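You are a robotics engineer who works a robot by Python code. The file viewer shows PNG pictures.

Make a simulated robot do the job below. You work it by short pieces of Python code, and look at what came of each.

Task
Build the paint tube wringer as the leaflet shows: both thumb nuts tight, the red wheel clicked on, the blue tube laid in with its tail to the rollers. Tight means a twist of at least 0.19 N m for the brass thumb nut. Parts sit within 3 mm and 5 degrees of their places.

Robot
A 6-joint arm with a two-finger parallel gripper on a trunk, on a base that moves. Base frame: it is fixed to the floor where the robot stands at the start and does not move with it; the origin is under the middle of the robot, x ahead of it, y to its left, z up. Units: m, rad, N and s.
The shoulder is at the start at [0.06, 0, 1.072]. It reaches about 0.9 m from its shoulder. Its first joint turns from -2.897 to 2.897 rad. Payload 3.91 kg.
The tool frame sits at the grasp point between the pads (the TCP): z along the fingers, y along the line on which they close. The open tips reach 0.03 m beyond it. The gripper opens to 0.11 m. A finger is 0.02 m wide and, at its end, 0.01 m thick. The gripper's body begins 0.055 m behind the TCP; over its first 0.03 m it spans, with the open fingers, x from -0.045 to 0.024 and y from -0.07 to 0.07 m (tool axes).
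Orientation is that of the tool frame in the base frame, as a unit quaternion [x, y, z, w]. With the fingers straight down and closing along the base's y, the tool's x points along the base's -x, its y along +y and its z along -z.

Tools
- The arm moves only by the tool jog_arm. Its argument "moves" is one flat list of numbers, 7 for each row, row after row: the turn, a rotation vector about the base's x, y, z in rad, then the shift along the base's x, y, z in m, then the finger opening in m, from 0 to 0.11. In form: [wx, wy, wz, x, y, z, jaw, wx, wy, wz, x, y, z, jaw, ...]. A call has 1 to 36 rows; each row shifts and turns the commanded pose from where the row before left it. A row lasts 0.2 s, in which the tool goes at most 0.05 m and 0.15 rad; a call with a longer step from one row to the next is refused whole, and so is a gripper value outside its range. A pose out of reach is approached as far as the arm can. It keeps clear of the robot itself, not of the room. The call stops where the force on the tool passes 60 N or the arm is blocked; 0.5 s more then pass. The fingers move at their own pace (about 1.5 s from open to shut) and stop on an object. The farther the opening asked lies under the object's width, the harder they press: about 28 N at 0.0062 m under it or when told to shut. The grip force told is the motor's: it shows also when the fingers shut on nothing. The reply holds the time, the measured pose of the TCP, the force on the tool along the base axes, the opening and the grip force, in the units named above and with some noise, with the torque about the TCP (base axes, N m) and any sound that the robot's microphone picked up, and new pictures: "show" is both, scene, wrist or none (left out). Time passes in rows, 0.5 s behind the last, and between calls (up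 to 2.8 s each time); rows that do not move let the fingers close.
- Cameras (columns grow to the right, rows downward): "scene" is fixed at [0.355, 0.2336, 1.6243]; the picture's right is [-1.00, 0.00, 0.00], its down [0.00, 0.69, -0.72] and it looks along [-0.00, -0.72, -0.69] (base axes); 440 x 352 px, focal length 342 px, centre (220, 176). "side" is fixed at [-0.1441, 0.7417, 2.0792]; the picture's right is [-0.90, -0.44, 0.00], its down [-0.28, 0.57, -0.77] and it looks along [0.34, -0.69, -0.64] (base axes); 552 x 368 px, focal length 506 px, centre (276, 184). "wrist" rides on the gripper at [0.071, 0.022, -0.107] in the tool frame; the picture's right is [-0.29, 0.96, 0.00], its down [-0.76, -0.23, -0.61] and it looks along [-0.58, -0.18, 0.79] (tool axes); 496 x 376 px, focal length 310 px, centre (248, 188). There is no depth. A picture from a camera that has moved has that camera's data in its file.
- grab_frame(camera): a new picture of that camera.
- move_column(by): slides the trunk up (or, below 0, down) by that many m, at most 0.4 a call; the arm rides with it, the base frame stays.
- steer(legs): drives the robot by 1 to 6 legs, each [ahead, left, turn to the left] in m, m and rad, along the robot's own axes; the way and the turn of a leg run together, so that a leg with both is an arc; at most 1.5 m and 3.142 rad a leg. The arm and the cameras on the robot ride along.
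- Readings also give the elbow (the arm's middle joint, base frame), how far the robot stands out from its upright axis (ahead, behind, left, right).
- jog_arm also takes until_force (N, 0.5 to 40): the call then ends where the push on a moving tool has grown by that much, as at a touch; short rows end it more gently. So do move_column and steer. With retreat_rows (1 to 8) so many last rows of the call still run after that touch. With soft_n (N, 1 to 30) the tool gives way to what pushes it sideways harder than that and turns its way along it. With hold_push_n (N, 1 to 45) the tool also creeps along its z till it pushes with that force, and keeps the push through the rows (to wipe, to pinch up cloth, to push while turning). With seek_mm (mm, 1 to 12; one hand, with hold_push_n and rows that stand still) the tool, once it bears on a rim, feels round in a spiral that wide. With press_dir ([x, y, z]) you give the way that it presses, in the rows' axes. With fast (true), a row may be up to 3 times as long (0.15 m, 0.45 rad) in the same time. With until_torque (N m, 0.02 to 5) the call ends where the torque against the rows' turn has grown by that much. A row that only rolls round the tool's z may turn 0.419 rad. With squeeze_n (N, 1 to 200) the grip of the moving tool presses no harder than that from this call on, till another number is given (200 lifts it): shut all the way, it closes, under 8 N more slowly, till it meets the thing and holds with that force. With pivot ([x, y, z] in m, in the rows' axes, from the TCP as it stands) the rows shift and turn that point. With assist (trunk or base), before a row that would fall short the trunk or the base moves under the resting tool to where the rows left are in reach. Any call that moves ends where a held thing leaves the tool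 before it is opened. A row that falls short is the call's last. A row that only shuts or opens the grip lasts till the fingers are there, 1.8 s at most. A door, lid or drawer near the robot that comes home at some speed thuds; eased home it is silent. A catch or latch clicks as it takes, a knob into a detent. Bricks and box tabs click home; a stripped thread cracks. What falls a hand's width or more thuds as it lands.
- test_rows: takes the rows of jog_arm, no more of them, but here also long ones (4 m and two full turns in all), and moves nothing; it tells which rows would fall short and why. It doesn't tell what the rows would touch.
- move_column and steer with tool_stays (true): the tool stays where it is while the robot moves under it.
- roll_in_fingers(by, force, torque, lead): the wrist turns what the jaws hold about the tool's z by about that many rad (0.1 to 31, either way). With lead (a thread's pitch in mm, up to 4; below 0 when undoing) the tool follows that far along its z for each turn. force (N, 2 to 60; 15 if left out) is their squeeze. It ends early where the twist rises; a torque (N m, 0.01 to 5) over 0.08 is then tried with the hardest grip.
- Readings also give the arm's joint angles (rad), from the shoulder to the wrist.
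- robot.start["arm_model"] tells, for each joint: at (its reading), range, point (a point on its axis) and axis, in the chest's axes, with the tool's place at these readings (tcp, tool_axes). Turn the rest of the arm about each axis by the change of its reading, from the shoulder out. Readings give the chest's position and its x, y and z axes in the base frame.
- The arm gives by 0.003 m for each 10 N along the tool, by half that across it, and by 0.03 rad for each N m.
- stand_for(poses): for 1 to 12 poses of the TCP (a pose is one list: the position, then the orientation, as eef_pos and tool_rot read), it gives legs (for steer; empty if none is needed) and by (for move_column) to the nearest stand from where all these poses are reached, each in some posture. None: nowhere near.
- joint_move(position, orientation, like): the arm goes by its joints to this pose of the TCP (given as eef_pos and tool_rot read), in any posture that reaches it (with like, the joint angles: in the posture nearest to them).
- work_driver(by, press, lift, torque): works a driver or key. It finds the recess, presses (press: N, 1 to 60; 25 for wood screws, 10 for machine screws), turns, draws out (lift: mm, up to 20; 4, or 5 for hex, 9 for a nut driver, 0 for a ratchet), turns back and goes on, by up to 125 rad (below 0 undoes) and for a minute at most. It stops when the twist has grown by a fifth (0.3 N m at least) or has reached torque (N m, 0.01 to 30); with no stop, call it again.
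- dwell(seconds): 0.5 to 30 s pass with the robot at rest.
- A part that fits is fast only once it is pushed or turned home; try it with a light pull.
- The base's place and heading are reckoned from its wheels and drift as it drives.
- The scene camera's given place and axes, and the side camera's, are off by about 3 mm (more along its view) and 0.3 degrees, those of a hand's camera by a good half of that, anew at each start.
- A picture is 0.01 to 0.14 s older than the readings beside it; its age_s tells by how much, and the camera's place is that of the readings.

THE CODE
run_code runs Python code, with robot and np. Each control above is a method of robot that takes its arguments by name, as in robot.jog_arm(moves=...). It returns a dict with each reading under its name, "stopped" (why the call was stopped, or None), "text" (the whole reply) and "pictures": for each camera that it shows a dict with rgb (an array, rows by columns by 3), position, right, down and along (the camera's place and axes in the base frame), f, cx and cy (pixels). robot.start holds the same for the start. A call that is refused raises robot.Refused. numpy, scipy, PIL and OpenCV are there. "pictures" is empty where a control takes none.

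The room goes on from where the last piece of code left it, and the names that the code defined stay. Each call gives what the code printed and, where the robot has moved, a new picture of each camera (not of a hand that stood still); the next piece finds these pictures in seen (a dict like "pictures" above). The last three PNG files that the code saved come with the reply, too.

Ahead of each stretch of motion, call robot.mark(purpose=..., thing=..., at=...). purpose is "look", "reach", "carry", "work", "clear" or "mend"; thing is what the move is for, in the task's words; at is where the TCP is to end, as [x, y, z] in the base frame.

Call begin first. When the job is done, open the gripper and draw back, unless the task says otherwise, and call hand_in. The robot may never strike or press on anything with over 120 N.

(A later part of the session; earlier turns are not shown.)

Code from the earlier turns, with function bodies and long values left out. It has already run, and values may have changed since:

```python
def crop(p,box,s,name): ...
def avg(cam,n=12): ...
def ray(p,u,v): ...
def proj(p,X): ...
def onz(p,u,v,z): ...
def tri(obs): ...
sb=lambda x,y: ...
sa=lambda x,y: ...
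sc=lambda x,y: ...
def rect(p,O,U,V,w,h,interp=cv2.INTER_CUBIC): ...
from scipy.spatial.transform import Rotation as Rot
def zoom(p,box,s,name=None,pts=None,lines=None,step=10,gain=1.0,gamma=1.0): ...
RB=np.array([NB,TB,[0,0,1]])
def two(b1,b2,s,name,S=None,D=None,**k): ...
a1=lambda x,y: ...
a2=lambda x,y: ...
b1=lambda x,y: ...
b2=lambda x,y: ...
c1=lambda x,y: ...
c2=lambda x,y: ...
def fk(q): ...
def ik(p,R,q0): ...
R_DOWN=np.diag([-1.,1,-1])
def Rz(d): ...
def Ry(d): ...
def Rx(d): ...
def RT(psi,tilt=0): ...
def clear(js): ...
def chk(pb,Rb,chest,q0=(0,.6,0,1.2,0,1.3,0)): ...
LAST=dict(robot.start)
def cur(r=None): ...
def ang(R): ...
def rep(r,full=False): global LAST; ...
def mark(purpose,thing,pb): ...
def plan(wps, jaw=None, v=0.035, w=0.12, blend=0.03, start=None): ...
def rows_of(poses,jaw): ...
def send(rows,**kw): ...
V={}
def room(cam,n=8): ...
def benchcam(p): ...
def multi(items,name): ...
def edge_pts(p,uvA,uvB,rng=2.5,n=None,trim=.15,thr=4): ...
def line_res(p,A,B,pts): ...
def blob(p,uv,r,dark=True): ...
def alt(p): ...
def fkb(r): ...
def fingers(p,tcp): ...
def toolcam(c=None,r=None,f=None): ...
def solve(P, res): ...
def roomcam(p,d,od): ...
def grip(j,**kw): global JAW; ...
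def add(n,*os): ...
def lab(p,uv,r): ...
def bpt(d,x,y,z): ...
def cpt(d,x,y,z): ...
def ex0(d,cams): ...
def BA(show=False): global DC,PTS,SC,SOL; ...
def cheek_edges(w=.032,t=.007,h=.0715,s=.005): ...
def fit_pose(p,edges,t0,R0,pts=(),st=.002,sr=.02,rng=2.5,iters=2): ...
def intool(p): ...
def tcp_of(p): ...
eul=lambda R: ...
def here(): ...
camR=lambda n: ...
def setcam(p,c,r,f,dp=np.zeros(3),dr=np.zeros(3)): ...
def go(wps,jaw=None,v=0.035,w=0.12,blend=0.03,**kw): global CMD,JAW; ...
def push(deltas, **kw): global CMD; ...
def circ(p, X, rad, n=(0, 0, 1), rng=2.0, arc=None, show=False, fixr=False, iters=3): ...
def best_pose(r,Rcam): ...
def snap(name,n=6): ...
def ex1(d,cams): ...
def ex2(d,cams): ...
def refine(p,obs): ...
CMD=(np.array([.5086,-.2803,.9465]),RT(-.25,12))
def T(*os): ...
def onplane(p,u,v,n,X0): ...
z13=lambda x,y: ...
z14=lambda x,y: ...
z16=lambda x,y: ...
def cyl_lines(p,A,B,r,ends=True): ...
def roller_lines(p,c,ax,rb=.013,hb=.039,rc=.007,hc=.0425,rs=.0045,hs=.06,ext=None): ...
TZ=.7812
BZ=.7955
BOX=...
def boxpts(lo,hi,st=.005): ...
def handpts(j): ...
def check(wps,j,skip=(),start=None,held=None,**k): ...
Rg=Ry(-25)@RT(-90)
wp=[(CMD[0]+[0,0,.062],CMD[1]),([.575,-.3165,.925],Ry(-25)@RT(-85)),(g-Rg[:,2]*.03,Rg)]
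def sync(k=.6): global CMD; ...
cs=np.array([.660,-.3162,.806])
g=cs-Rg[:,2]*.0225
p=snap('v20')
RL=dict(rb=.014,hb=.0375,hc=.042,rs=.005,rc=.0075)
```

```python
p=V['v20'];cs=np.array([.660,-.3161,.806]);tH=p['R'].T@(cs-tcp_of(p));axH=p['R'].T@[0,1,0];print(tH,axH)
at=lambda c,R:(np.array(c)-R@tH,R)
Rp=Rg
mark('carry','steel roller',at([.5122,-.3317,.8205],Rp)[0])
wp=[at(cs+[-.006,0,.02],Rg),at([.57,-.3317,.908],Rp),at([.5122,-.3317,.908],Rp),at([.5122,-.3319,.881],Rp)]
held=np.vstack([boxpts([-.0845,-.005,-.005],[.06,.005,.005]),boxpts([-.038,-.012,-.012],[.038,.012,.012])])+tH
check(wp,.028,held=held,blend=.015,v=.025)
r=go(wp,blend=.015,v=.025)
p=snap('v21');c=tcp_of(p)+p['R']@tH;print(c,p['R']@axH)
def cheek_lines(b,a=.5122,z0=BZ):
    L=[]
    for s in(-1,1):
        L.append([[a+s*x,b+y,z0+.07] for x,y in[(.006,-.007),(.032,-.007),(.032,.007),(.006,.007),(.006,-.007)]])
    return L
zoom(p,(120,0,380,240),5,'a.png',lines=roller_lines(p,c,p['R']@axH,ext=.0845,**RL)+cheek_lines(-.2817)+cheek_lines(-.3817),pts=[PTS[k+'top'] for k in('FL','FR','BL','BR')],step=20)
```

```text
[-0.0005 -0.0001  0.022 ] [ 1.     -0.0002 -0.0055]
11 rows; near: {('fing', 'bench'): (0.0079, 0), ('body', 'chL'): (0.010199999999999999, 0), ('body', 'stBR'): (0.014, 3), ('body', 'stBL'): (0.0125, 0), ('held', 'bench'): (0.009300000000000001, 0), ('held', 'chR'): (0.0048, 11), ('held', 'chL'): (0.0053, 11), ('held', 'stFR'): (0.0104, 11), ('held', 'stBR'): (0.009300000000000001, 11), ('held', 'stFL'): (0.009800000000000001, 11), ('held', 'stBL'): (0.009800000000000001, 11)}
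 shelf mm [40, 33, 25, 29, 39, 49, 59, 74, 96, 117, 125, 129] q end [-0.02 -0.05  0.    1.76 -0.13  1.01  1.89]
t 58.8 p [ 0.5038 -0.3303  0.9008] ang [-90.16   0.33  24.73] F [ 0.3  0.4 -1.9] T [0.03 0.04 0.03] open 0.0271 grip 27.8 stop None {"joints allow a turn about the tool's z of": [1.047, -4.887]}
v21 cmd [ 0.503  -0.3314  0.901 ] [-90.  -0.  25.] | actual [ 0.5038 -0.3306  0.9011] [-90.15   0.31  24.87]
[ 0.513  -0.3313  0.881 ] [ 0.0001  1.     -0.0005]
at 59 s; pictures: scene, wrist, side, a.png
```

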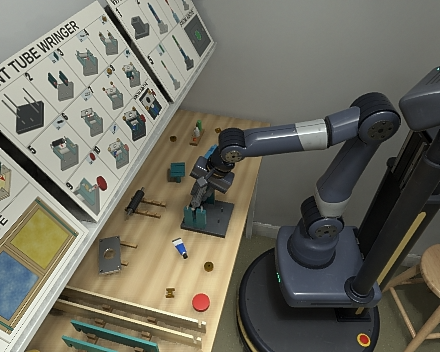

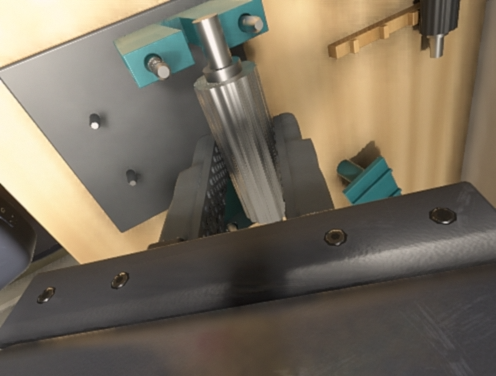

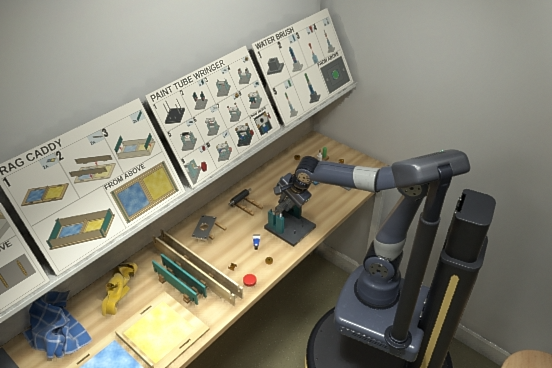

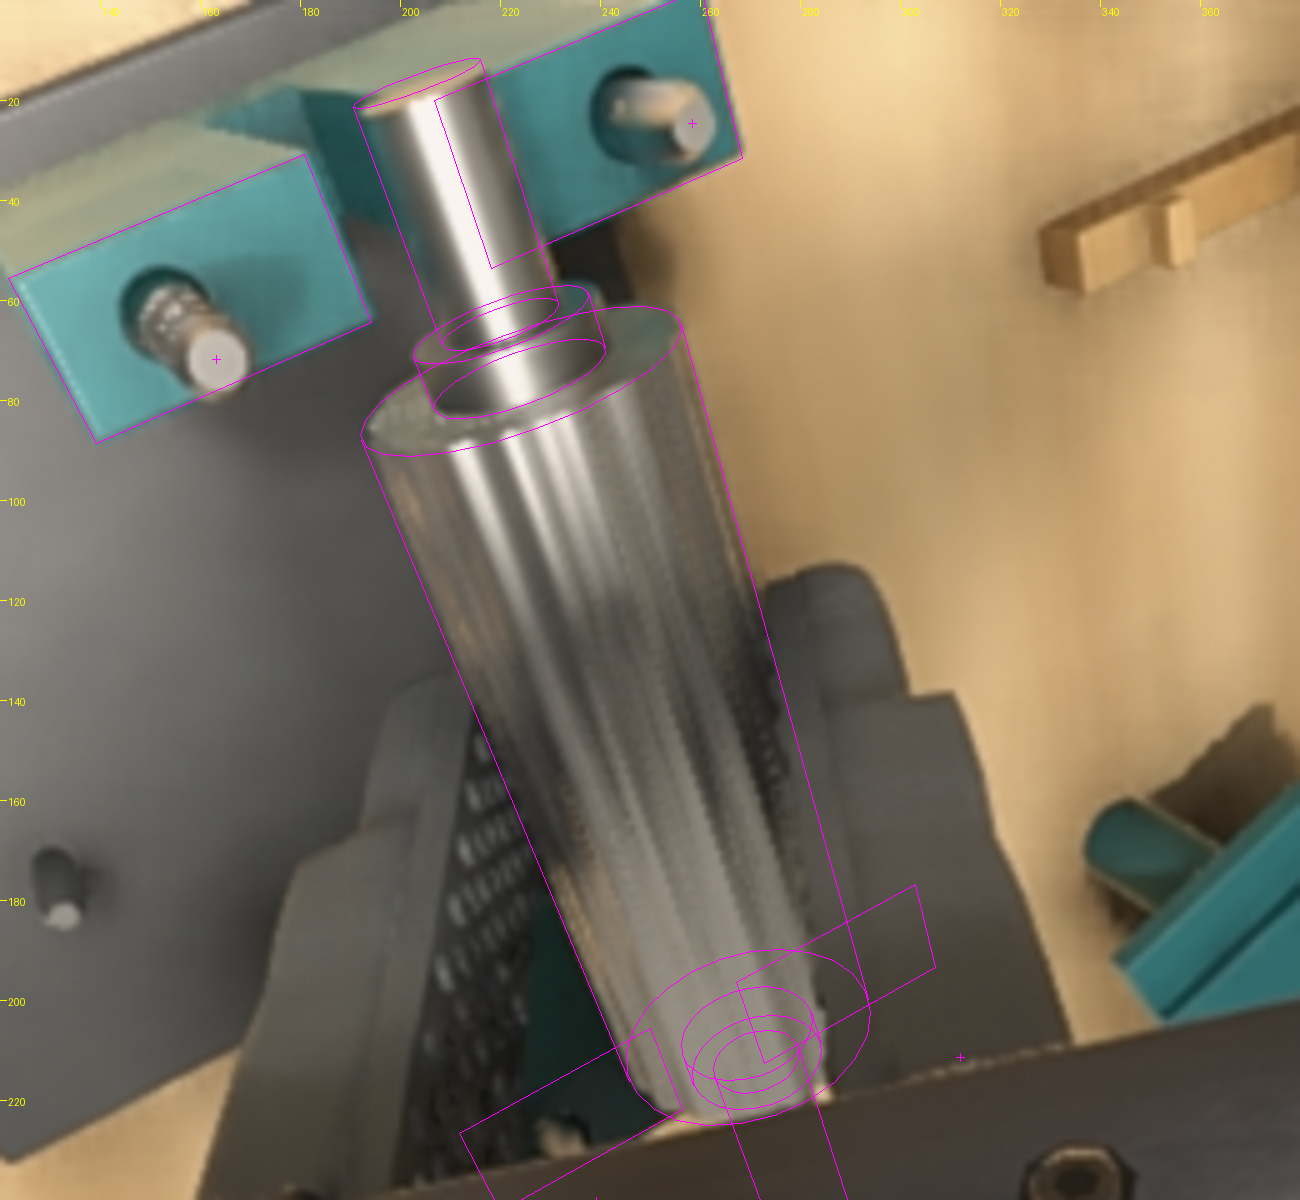

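```python
r=push([[-.0004,-.0001,-.004],[0,0,-.003]]+[[0,0,-.002]]*5+[[0,0,-.005]]*8+[[0,0,-.0015]]*5,until_force=6)
p=snap('v22');c=tcp_of(p)+p['R']@tH;print(c,p['R']@axH)
zoom(p,(120,0,380,240),4,'a.png',lines=roller_lines(p,c,p['R']@axH,ext=.0845,**RL)+cheek_lines(-.2817),step=20)
```

```text
t 60.3 p [ 0.5015 -0.3323  0.8942] ang [-90.16   0.33  24.73] F [ 0.1  0.7 -1.1] T [-0.02  0.05 -0.03] open 0.0271 grip 28.0 stop stopped in row 5: the force on the tool changed by as much as was asked; the commanded pose now lies on the row's line, as far along as the tool got {"joints allow a turn about the tool's z of": [1.047, -4.887], 'stopped in row 5': "the force on the tool changed by as much as was asked; the commanded pose now lies on the row's line, as far along as the tool got"}
wanted [ 0.5026 -0.3315  0.8365] fk [ 0.5026 -0.3323  0.8935]
v22 cmd [ 0.5026 -0.3315  0.8935] [-90.  -0.  25.] | actual [ 0.5026 -0.3323  0.8935] [-90.21   0.3   24.8 ]
[ 0.5117 -0.333   0.8735] [ 0.0012  1.     -0.0003]
at 60 s; pictures: scene, wrist, side, a.png
```

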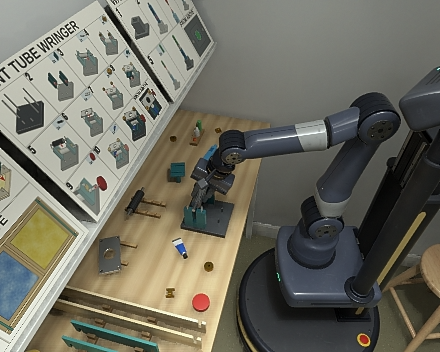

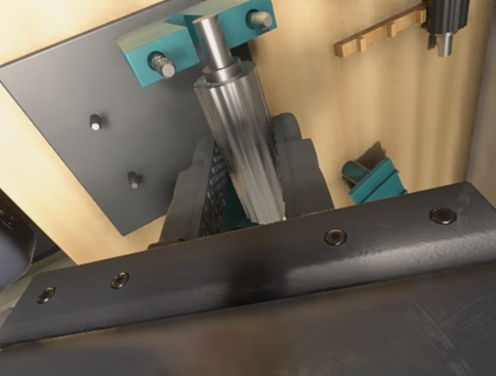

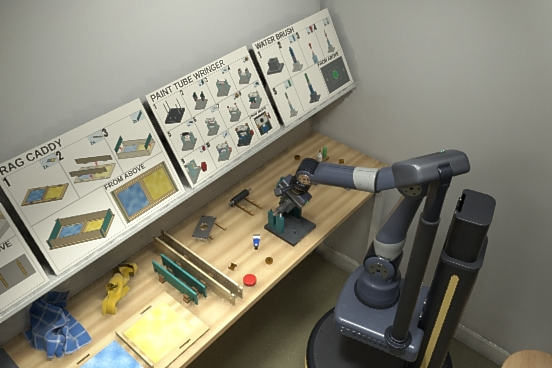

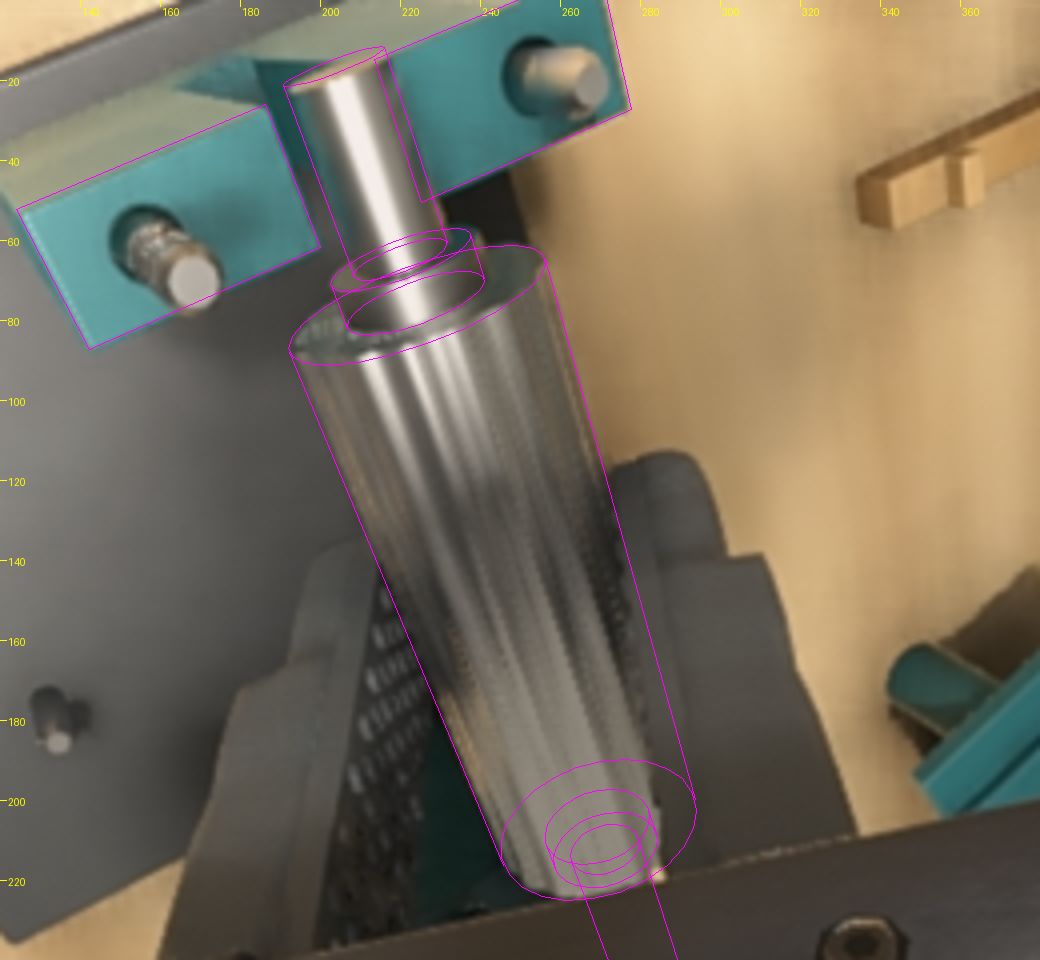

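```python
r=push([[.0003,.001,.0002],[0,0,-.0003],[0,0,-.001]]+[[0,0,-.002]]*3+[[0,-.00008,-.005]]*8+[[0,0,-.0015]]*7,until_force=6)
p=snap('v23');c=tcp_of(p)+p['R']@tH;print(c,p['R']@axH)
zoom(p,(120,0,380,240),4,'a.png',lines=roller_lines(p,c,p['R']@axH,ext=.0845,**RL)+cheek_lines(-.2817),step=20)
```

```text
t 65.1 p [ 0.5029 -0.3314  0.8421] ang [-90.07   0.25  24.81] F [-1.7  0.6  0.6] T [0.05 0.04 0.01] open 0.0271 grip 28.1 stop stopped in row 21: the force on the tool changed by as much as was asked; the commanded pose now lies on the row's line, as far along as the tool got {"joints allow a turn about the tool's z of": [1.047, -4.887], 'stopped in row 21': "the force on the tool changed by as much as was asked; the commanded pose now lies on the row's line, as far along as the tool got"}
wanted [ 0.5029 -0.3311  0.8359] fk [ 0.503  -0.3303  0.8408]
v23 cmd [ 0.5029 -0.3311  0.8408] [-90.  -0.  25.] | actual [ 0.503  -0.3303  0.8408] [-90.11   0.21  24.84]
[ 0.5122 -0.331   0.8208] [-0.0006  1.      0.0011]
at 65 s; pictures: scene, wrist, side, a.png
```

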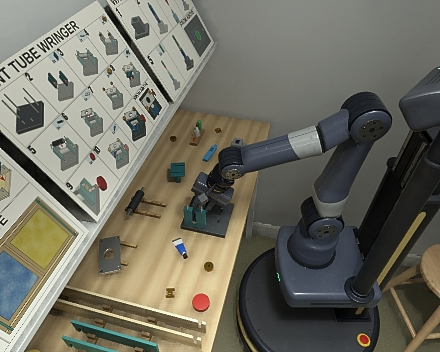

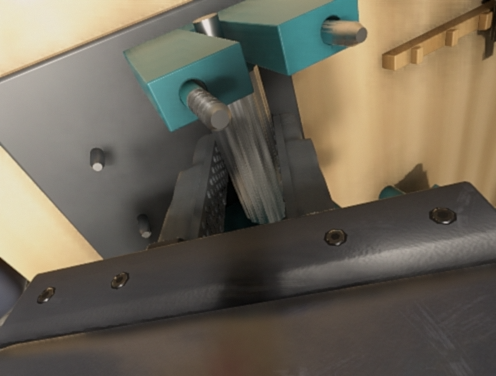

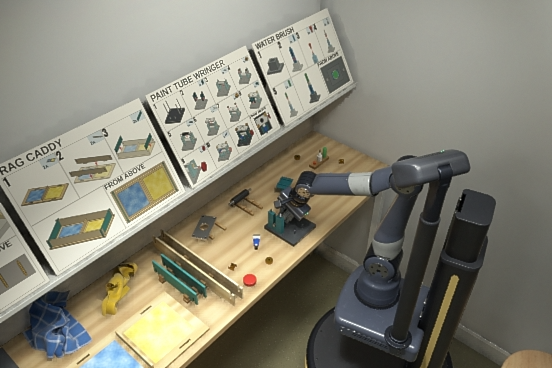

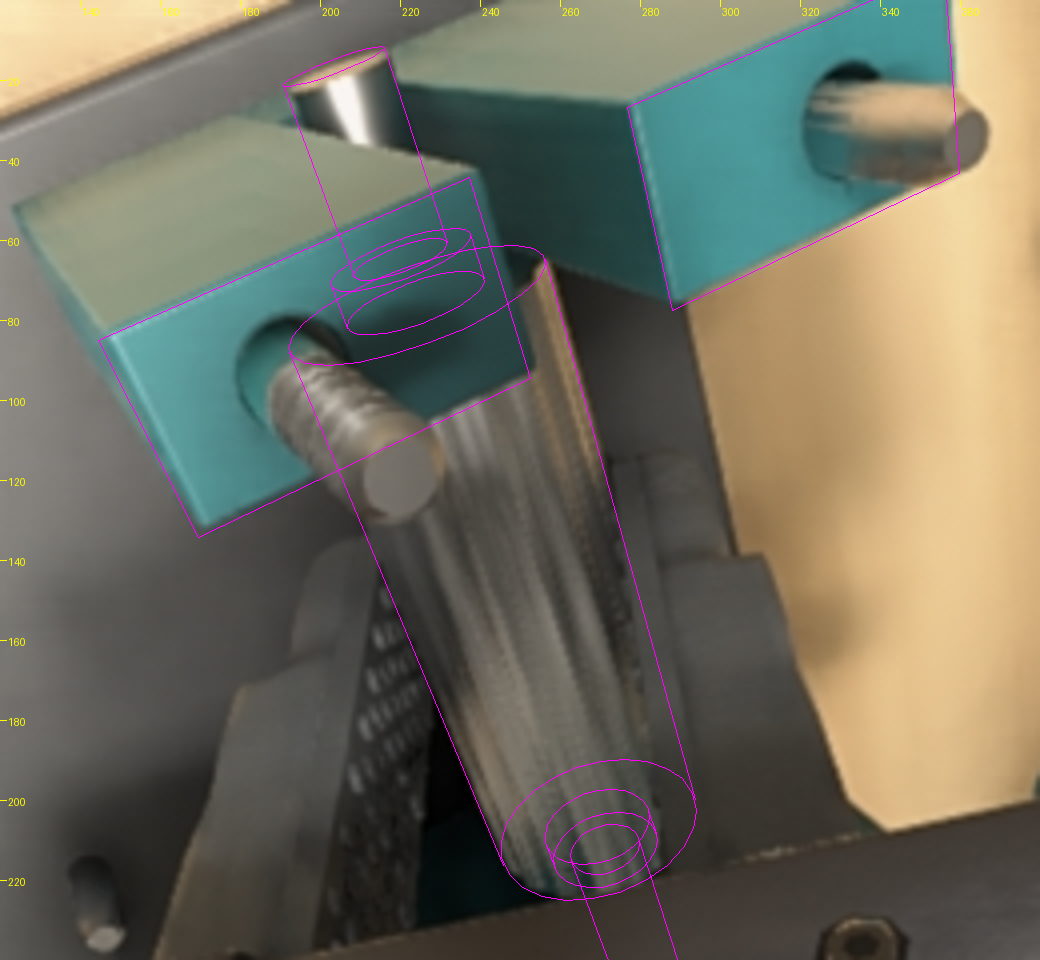

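```python
print('caddy',tri([(SC,*sb(630,1115)[1:]),(DC,*sc(450,1030)[1:])]))
p=V['v10']
for z in(.795,.80):
    W=[onz(p,*uv,z) for uv in[(317.8,15.5),(340.5,8.7),(342,24.7),(319.7,31),(313,39.3),(317.2,38.3),(342.2,30.7),(346.3,29.5),(309.3,4.5)]];print(z,np.array(W)[:,:2].tolist().__len__());print(np.array(W)[:,:2],np.mean(W[:4],0),np.degrees(np.arctan2(*(W[7]-W[4])[1::-1]))-90)
print(PTS['sp1'])
s1=np.array([.517,-.0605,.8]);R1=RT(14)
g=np.array([*s1[:2],.8225])
wp=[(CMD[0]-Rg[:,2]*.025,Rg),([.50,-.31,.925],Ry(-15)@RT(-75)),([.512,-.16,.925],RT(-10)),(g+[-.004,0,.035],R1)]
check(wp+[(g,R1)],.04,blend=.02)
```

```text
caddy (array([0.3925, 0.0144, 0.8459]), [array([ 0.09, -0.17]), array([-0.1 ,  0.11])])
0.795 9
[[ 0.5101 -0.0665]
 [ 0.5066 -0.0533]
 [ 0.5157 -0.0503]
 [ 0.5192 -0.0637]
 [ 0.5243 -0.0671]
 [ 0.5237 -0.0645]
 [ 0.5194 -0.0493]
 [ 0.5187 -0.0468]
 [ 0.504  -0.0726]] [ 0.5129 -0.0584  0.795 ] 15.41948140026716
0.8 9
[[ 0.5083 -0.0678]
 [ 0.5049 -0.055 ]
 [ 0.5138 -0.052 ]
 [ 0.5172 -0.0651]
 [ 0.5221 -0.0684]
 [ 0.5215 -0.0659]
 [ 0.5173 -0.0511]
 [ 0.5166 -0.0487]
 [ 0.5023 -0.0738]] [ 0.511 -0.06   0.8  ] 15.419481400267117
[ 0.5127 -0.0603  0.7862]
20 rows; near: {('fing', 'bench'): (0.011300000000000001, 20), ('fing', 'base'): (0.0054, 0), ('fing', 'caddy'): (0.0073, 20), ('fing', 'stFL'): (0.0017, 7), ('body', 'stFR'): (0.0127, 0)}
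 shelf mm [150, 151, 143, 123, 106, 98, 93, 88, 83, 78, 72, 67, 61, 55, 49, 46, 45, 45, 47, 53, 59] q end [-0.5   0.61  0.    1.14  0.    1.39  0.5 ]
at 65 s; pictures: none, as the robot has not moved
```

```python
BOX['caddy']=([.39,-.002,TZ],[.79,.2,.85]);BOX['steel']=([.498,-.37,.806],[.526,-.294,.8348])
s1=np.array([.512,-.059,.8]);R1=RT(15.4);g=np.array([*s1[:2],.8225])
wp=[(CMD[0]-Rg[:,2]*.025,Rg),([.497,-.327,.936],Ry(-12)@RT(-70)),([.508,-.2,.932],RT(-25)),(g+[-.004,0,.03],R1)]
check(wp+[(g,R1)],.038,blend=.02)
mark('clear','steel roller',wp[1][0])
r=grip(.038)
mark('reach','brass spacer',g)
r=go(wp,blend=.02)
p=snap('v24')
zoom(p,(180,20,320,150),9,'a.png')
```

```text
20 rows; near: {('fing', 'bench'): (0.011300000000000001, 20), ('fing', 'base'): (0.0058, 0), ('fing', 'stFL'): (0.0125, 9), ('fing', 'steel'): (0.0004, 0), ('body', 'stFR'): (0.0127, 0)}
 shelf mm [150, 151, 143, 126, 110, 97, 90, 84, 79, 73, 66, 59, 53, 50, 50, 49, 49, 50, 52, 58, 63] q end [-0.51  0.6   0.    1.16  0.    1.39  0.49]
t 65.6 p [ 0.504  -0.3319  0.8425] ang [-90.22   0.22  24.81] F [-0.2 -0.3  0.4] T [ 0.02 -0.01  0.  ] open 0.0382 grip 0.1 stop None {'mean force': [-0.15, 0.24, 0.23], "joints allow a turn about the tool's z of": [1.047, -4.887]}
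t 70.4 p [ 0.5085 -0.0597  0.8523] ang [15.22 -0.   -0.11] F [-0.1  0.2  0.1] T [-0.    0.01  0.  ] open 0.0382 grip 0.1 stop None {"joints allow a turn about the tool's z of": [2.443, -3.491]}
v24 cmd [ 0.508  -0.059   0.8525] [15.4 -0.   0. ] | actual [ 0.5083 -0.0591  0.8509] [15.24  0.03 -0.18]
at 70 s; pictures: scene, wrist, side, a.png
```

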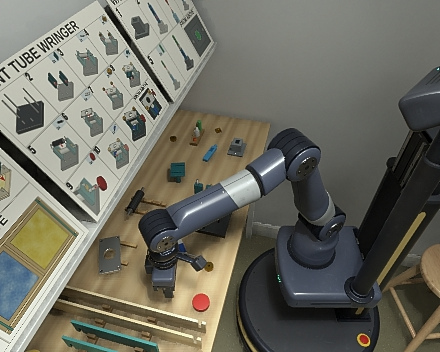

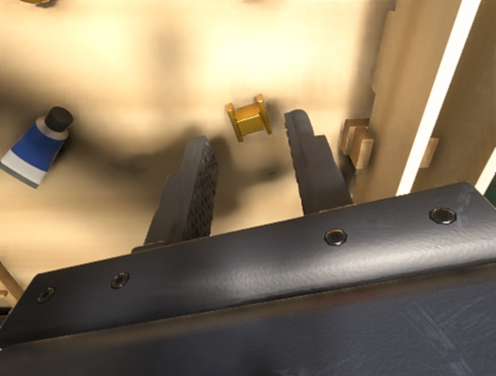

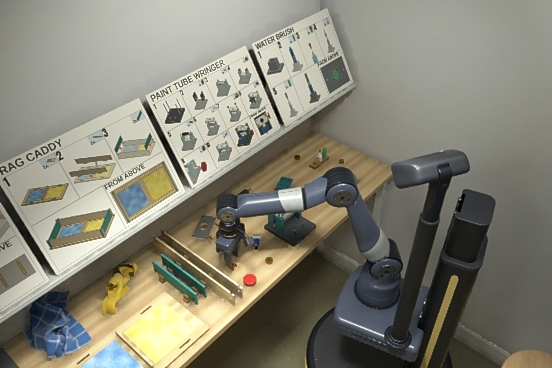

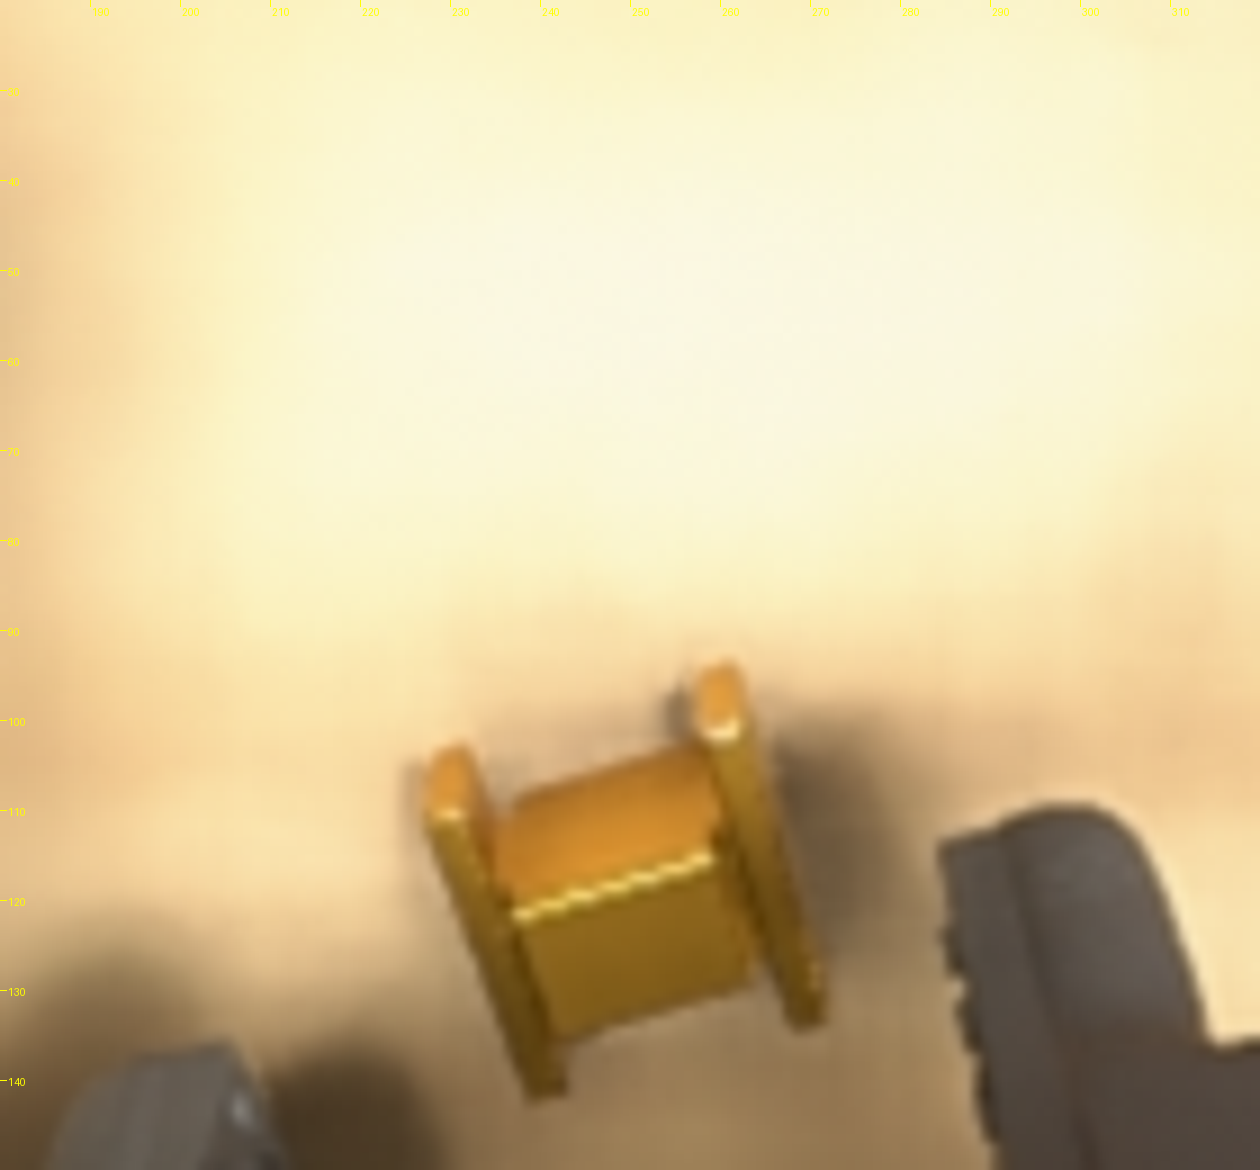

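```python
u24=lambda x,y:('v24',180+x/9,20+y/9);u10=lambda x,y:('v10',290+(x-480)/10,y/10)
SO=[(u24(512,915),'w',-1,-1),(u24(716,856),'w',-1,1),(u24(755,987),'w',1,1),(u24(560,1047),'w',1,-1),(u24(513,797),'wb',-1,-1),
(u24(425,820),'to',-1,-1),(u24(465,810),'ti',-1,-1),(u24(430,752),'bo',-1,-1),(u24(468,742),'bi',-1,-1),(u24(528,1108),'to',1,-1),(u24(570,1096),'ti',1,-1),
(u24(703,740),'ti',-1,1),(u24(742,728),'to',-1,1),(u24(695,670),'bi',-1,1),(u24(735,659),'bo',-1,1),(u24(788,1035),'ti',1,1),(u24(828,1023),'to',1,1),
(u10(762,157),'w',-1,-1),(u10(987,90),'w',-1,1),(u10(775,312),'w',1,-1),(u10(710,395),'to',1,-1),(u10(755,384),'ti',1,-1),(u10(670,50),'to',-1,-1),(u10(712,38),'ti',-1,-1),(u10(1002,310),'ti',1,1),(u10(1044,296),'to',1,1)]
def spt(x,k,sx,sy):
    if k[0]=='w': return np.array([sx*x['wx'],sy*x['wy'],x['h'] if k=='w' else 0])
    return np.array([sx*x['fx'],sy*x['f'+k[1]],x['z'+k[0]]])
def res(x): return [(proj(V[o[0]],np.array([*x['c'],x['z']])+Rz(x['yaw'])@spt(x,k,sx,sy))-o[1:])/.4 for o,k,sx,sy in SO]
SP,sd=solve(dict(c=(s1[:2],.01),z=(TZ,.0005),yaw=(15.,5),wx=(.005,.01),wy=(.007,.01),h=(.018,.01),fx=(.01,.01),fi=(.0075,.01),fo=(.01,.01),zt=(.015,.01),zb=(.004,.01)),res)
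for k in SP:print(k,np.round(SP[k],4),np.round(sd[k],4))
```

```text
rms 1.16 n 64
c [ 0.5122 -0.059 ] [0.0002 0.0001]
z 0.78 0.0009
yaw 16.0684 0.2521
wx 0.0048 0.0001
wy 0.0067 0.0001
h 0.0161 0.001
fx 0.0108 0.0001
fi 0.0079 0.0001
fo 0.0106 0.0001
zt 0.0121 0.001
zb 0.0003 0.001
at 70 s; pictures: none, as the robot has not moved
```

```python
sync()
R1=RT(16.0);g=np.array([.5113,-.0593,.8195])
r=go([(g,R1)],v=.015)
snap('v25')
r=grip(0.0)
snap('v26')
multi([(V[n],(215,105,295,185),9,dict(gamma=.8)) for n in('v25','v26')],'a.png')
```

```text
t 71.7 p [ 0.51   -0.0612  0.8202] ang [15.79 -0.   -0.11] F [-0.4 -0.  -0.2] T [-0.   -0.02 -0.02] open 0.0382 grip 0.1 stop None {"joints allow a turn about the tool's z of": [2.443, -3.491]}
v25 cmd [ 0.5113 -0.0593  0.8195] [16. -0.  0.] | actual [ 0.5101 -0.0595  0.8196] [15.79 -0.05 -0.19]
t 72.6 p [ 0.5101 -0.0616  0.8201] ang [16.02 -0.    0.  ] F [0.3 0.6 1.3] T [-0.01 -0.01 -0.01] open 0.0202 grip 27.9 stop None {'mean force': [0.0, 0.13, 0.62], "joints allow a turn about the tool's z of": [2.443, -3.491]}
v26 cmd [ 0.5113 -0.0593  0.8195] [16. -0.  0.] | actual [ 0.5112 -0.0603  0.82  ] [16.05 -0.03  0.07]
at 73 s; pictures: scene, wrist, side, a.png
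```

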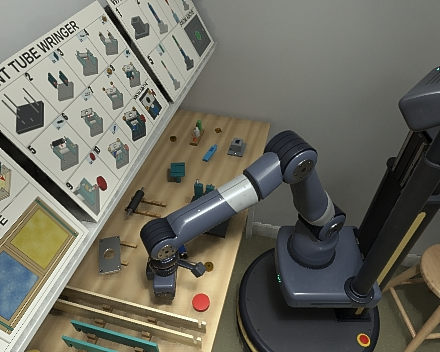

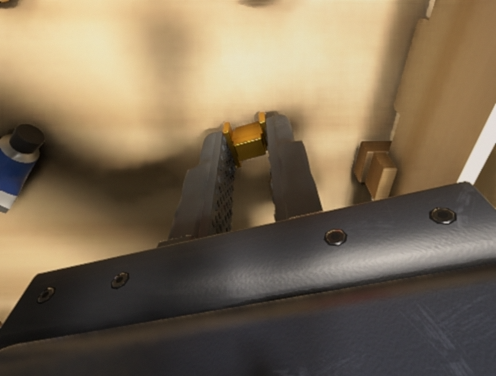

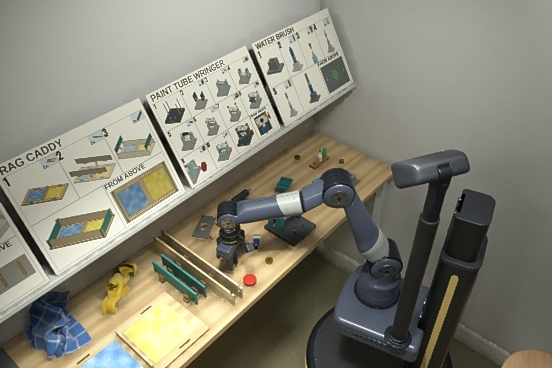

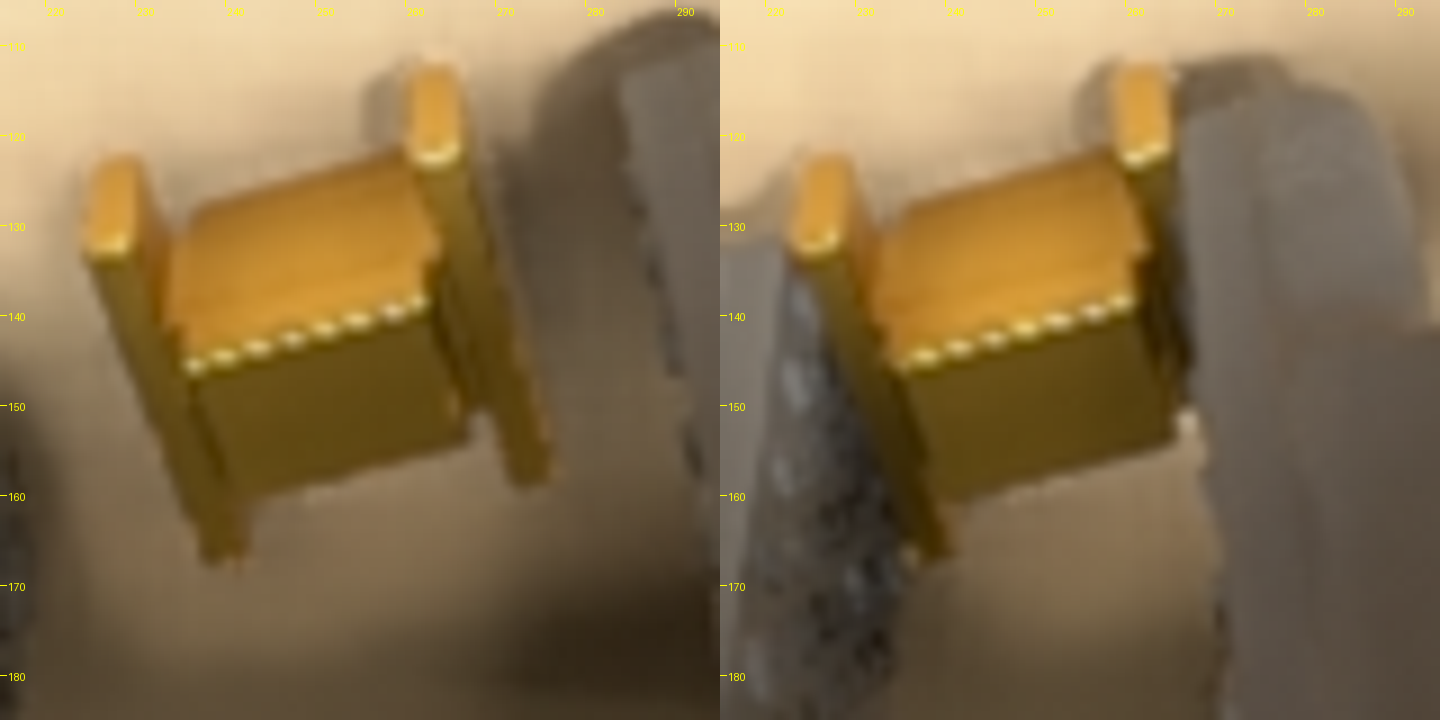

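```python
u25=lambda x,y:('v25',215+x/9,105+y/9)
S25=[(u25(184,369),'w',-1,-1),(u25(430,299),'w',-1,1),(u25(472,443),'w',1,1),(u25(237,505),'w',1,-1),(u25(192,213),'wb',-1,-1),
(u25(82,258),'to',-1,-1),(u25(135,243),'ti',-1,-1),(u25(90,163),'bo',-1,-1),(u25(140,152),'bi',-1,-1),(u25(202,570),'to',1,-1),(u25(254,558),'ti',1,-1),
(u25(410,163),'ti',-1,1),(u25(463,148),'to',-1,1),(u25(406,73),'bi',-1,1),(u25(456,60),'bo',-1,1),(u25(510,492),'ti',1,1),(u25(557,480),'to',1,1)]
SO+=S25
def res(x): return [(proj(V[o[0]],np.array([*x['c'],x['z']])+Rz(x['yaw'])@spt(x,k,sx,sy)+x[o[0]])-o[1:])/.4 for o,k,sx,sy in SO]+[(x['h']-x['zt']-x['zb'])/.0007]
SP,sd=solve(dict(c=(s1[:2],.01),z=(TZ,.0004),yaw=(15.,5),wx=(.005,.01),wy=(.007,.01),h=(.018,.01),fx=(.01,.01),fi=(.0075,.01),fo=(.01,.01),zt=(.015,.01),zb=(.004,.01),**{n:(np.zeros(3),.0004) for n in('v10','v24','v25')}),res)
for k in SP:print(k,np.round(SP[k],4),np.round(sd[k],4))
p=V['v25'];tH=p['R'].T@(np.array([*SP['c'],SP['z']])+SP['v25']-tcp_of(p));print(tH);tH[1]=0
def sp_lines(c,R):
    L=[]
    for k in('w','wb'):L.append([c+R@spt(SP,k,*s) for s in[(-1,-1),(-1,1),(1,1),(1,-1),(-1,-1)]])
    for sy in(-1,1):
        for z in'tb':L.append([c+R@spt(SP,z+o,sx,sy) for o,sx in[('o',-1),('i',-1),('i',1),('o',1),('o',-1)]])
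    return L
R=RT(0)
mark('carry','brass spacer',at([.5123,-.2816,.827],R)[0])
wp=[(g+[0,-.003,.04],R1),at([.5123,-.235,.884],R),at([.5123,-.2816,.873],R)]
check(wp,.021,blend=.02,held=boxpts([-.011,-.011,-.018],[.011,.011,0])+tH)
r=go(wp,blend=.02,v=.03)
p=snap('v27');c=tcp_of(p)+p['R']@tH;print(c)
zoom(p,(190,60,320,220),7,'a.png',lines=sp_lines(c,p['R']@R_DOWN)+cheek_lines(-.2817),pts=[PTS[k+'top'] for k in('FL','BL')])
```

```text
rms 0.68 n 108
c [ 0.5106 -0.0591] [0.0004 0.0003]
z 0.7809 0.0004
yaw 16.0099 0.1729
wx 0.0046 0.0001
wy 0.0067 0.0001
h 0.0178 0.0004
fx 0.0105 0.0001
fi 0.0077 0.0001
fo 0.0104 0.0001
zt 0.0141 0.0004
zb 0.0031 0.0004
v10 [ 0.0008 -0.0006  0.0001] [0.0004 0.0003 0.0004]
v24 [-0.0001  0.0002 -0.    ] [0.0003 0.0003 0.0004]
v25 [-0.0007  0.0004 -0.0004] [0.0003 0.0003 0.0004]
[-0.0001  0.0009  0.0391]
10 rows; near: {('fing', 'bench'): (0.0083, 0), ('fing', 'stFL'): (0.009, 9), ('fing', 'stBL'): (0.010199999999999999, 9), ('held', 'bench'): (0.0, 0), ('held', 'chL'): (0.007, 10), ('held', 'stFL'): (0.0081, 10), ('held', 'stBL'): (0.008, 10)}
 shelf mm [65, 58, 49, 47, 46, 46, 45, 46, 46, 46, 46] q end [-0.08  0.23  0.    1.39  0.    1.52  0.33]
t 75.8 p [ 0.512  -0.2819  0.914 ] ang [-0.06  0.09  0.24] F [ 0.9  1.4 -1. ] T [-0.05  0.01 -0.03] open 0.0202 grip 28.2 stop None {"joints allow a turn about the tool's z of": [2.618, -3.316]}
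v27 cmd [ 0.5122 -0.2816  0.9121] [ 0. -0.  0.] | actual [ 0.5123 -0.2816  0.9134] [-0.04  0.14  0.19]
[ 0.5124 -0.2814  0.8743]
at 76 s; pictures: scene, wrist, side, a.png
```

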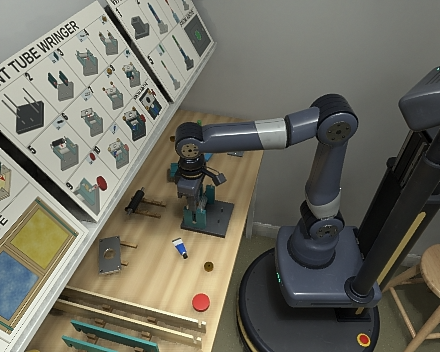

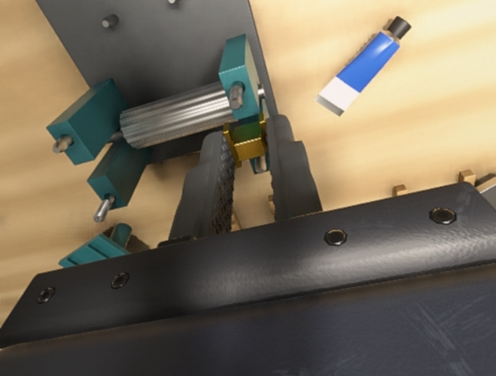

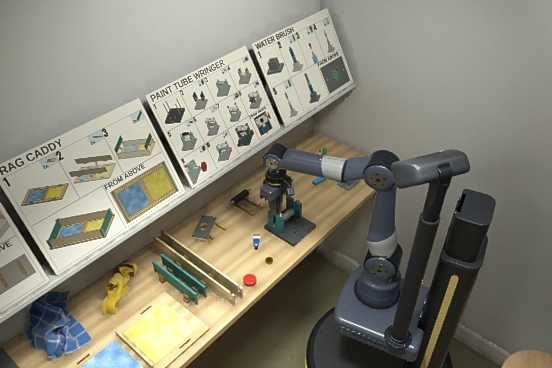

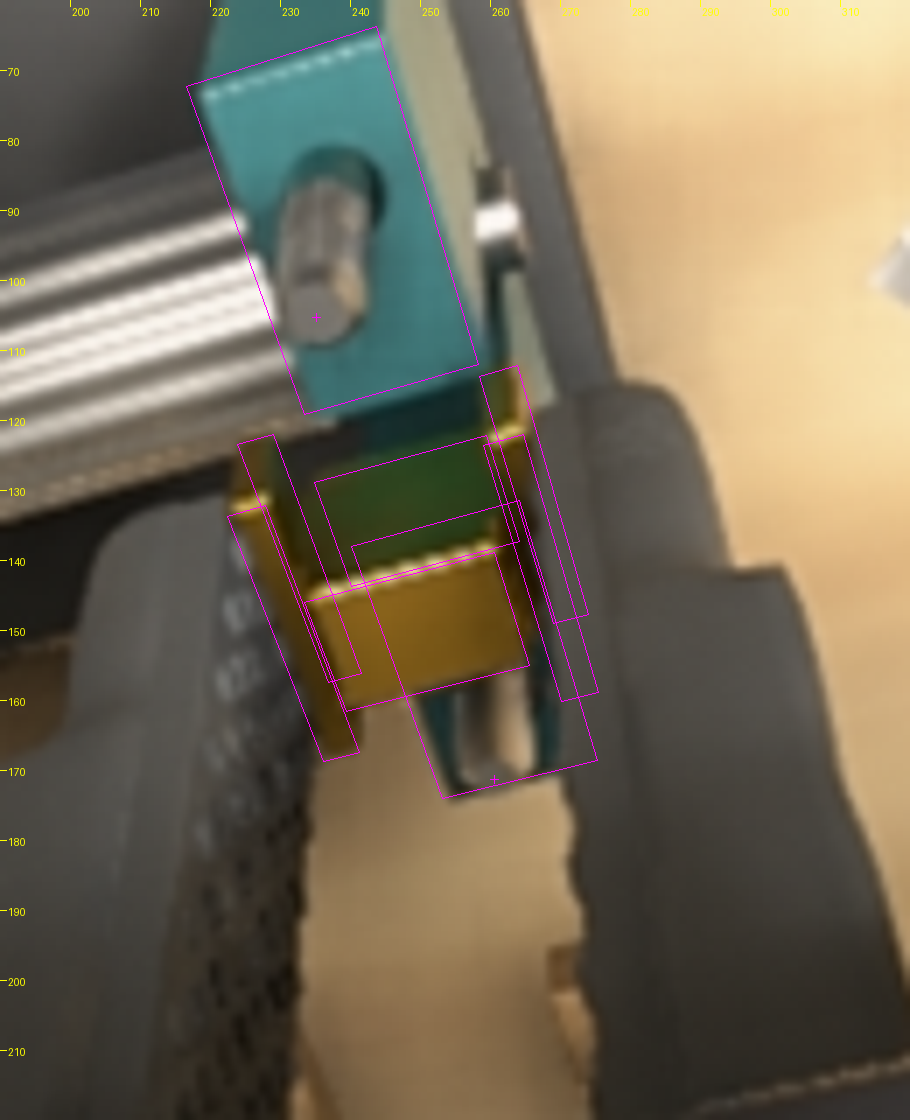

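```python
r=push([[.0006,.0007,-.003]]+[[0,0,-.002]]*5+[[0,-.00005,-.005]]*6+[[0,0,-.001]]*6,until_force=4)
p=snap('v28');c=tcp_of(p)+p['R']@tH;print(c)
zoom(p,(150,60,340,240),6,'a.png',lines=sp_lines(c,p['R']@R_DOWN)+cheek_lines(-.2817),gamma=.7)
zoom(SC,(208,120,228,140),30,'b.png',step=5,gamma=.7)
print(onz(SC,218.3,130.4,.79))
```

```text
t 77.2 p [ 0.5131 -0.2805  0.9084] ang [-0.06  0.09  0.24] F [-0.2 -0.  -0.6] T [-0.01  0.01 -0.02] open 0.0202 grip 27.5 stop stopped in row 4: the force on the tool changed by as much as was asked; the commanded pose now lies on the row's line, as far along as the tool got {"joints allow a turn about the tool's z of": [2.618, -3.316], 'stopped in row 4': "the force on the tool changed by as much as was asked; the commanded pose now lies on the row's line, as far along as the tool got"}
wanted [ 0.5128 -0.2812  0.8631] fk [ 0.5126 -0.2804  0.9068]
v28 cmd [ 0.5128 -0.2809  0.9068] [ 0. -0.  0.] | actual [ 0.5126 -0.2804  0.9068] [-0.04  0.07  0.17]
[ 0.5127 -0.2803  0.8677]
[ 0.5691 -0.7703  0.79  ]
at 77 s; pictures: scene, wrist, side, a.png, b.png
```

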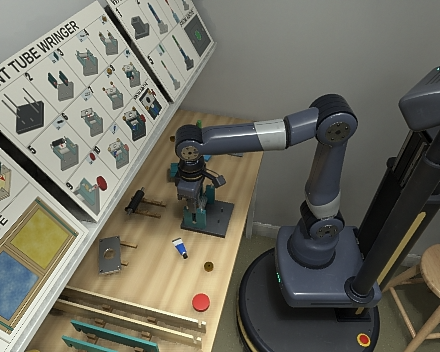

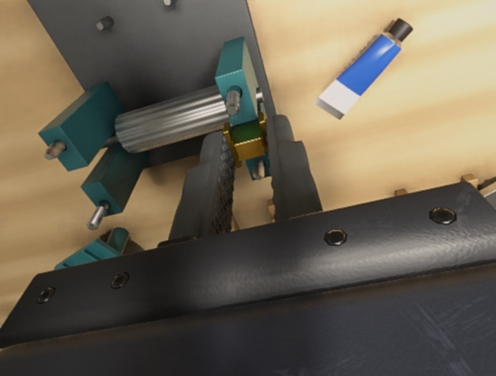

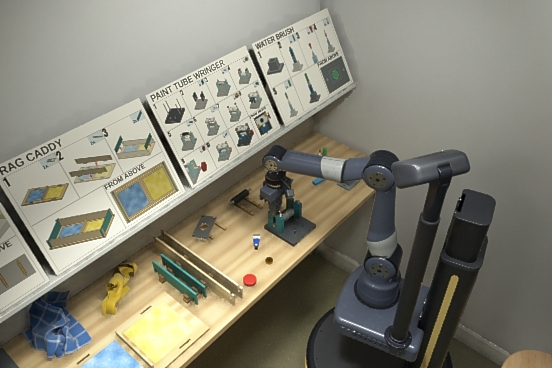

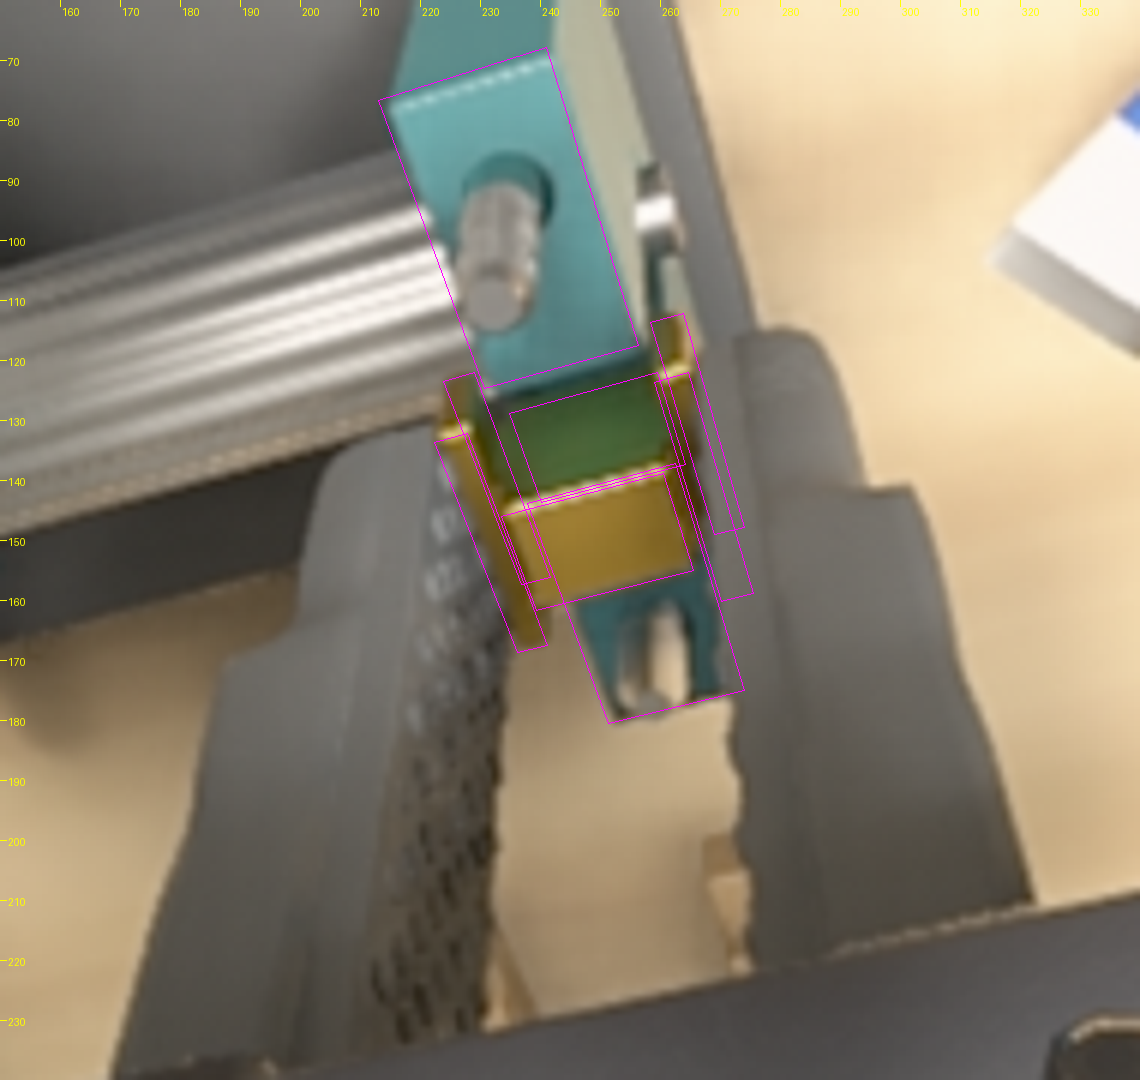

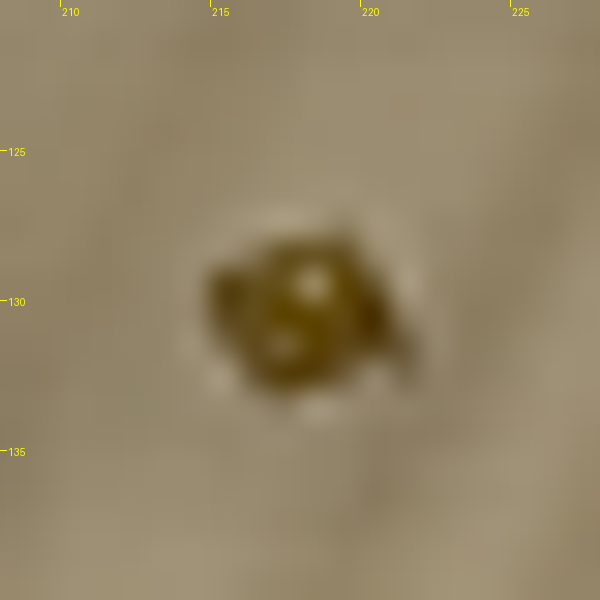

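```python
tH=np.array([-.0005,0,.040])
r=push([[-.0011,-.0008,.0002],[0,0,-.0003],[0,0,-.001]]+[[0,0,-.002]]*3+[[0,.00003,-.005]]*6+[[0,0,-.001]]*7,until_force=4)
p=snap('v29');c=tcp_of(p)+p['R']@tH;print(c)
zoom(p,(150,60,340,240),6,'a.png',lines=sp_lines(c,p['R']@R_DOWN)+cheek_lines(-.2815,z0=.7963),gamma=.7)
```

```text
t 81.4 p [ 0.5118 -0.2815  0.867 ] ang [-0.06  0.21  0.14] F [0.2 0.1 1.4] T [ 0.04 -0.03 -0.03] open 0.0202 grip 27.9 stop stopped in row 18: the force on the tool changed by as much as was asked; the commanded pose now lies on the row's line, as far along as the tool got {"joints allow a turn about the tool's z of": [2.618, -3.316], 'stopped in row 18': "the force on the tool changed by as much as was asked; the commanded pose now lies on the row's line, as far along as the tool got"}
wanted [ 0.5117 -0.2815  0.8627] fk [ 0.5117 -0.2816  0.8661]
v29 cmd [ 0.5117 -0.2815  0.8661] [ 0. -0.  0.] | actual [ 0.5117 -0.2816  0.8661] [-0.08  0.22  0.19]
[ 0.5124 -0.2815  0.8261]
at 81 s; pictures: scene, wrist, side, a.png
```

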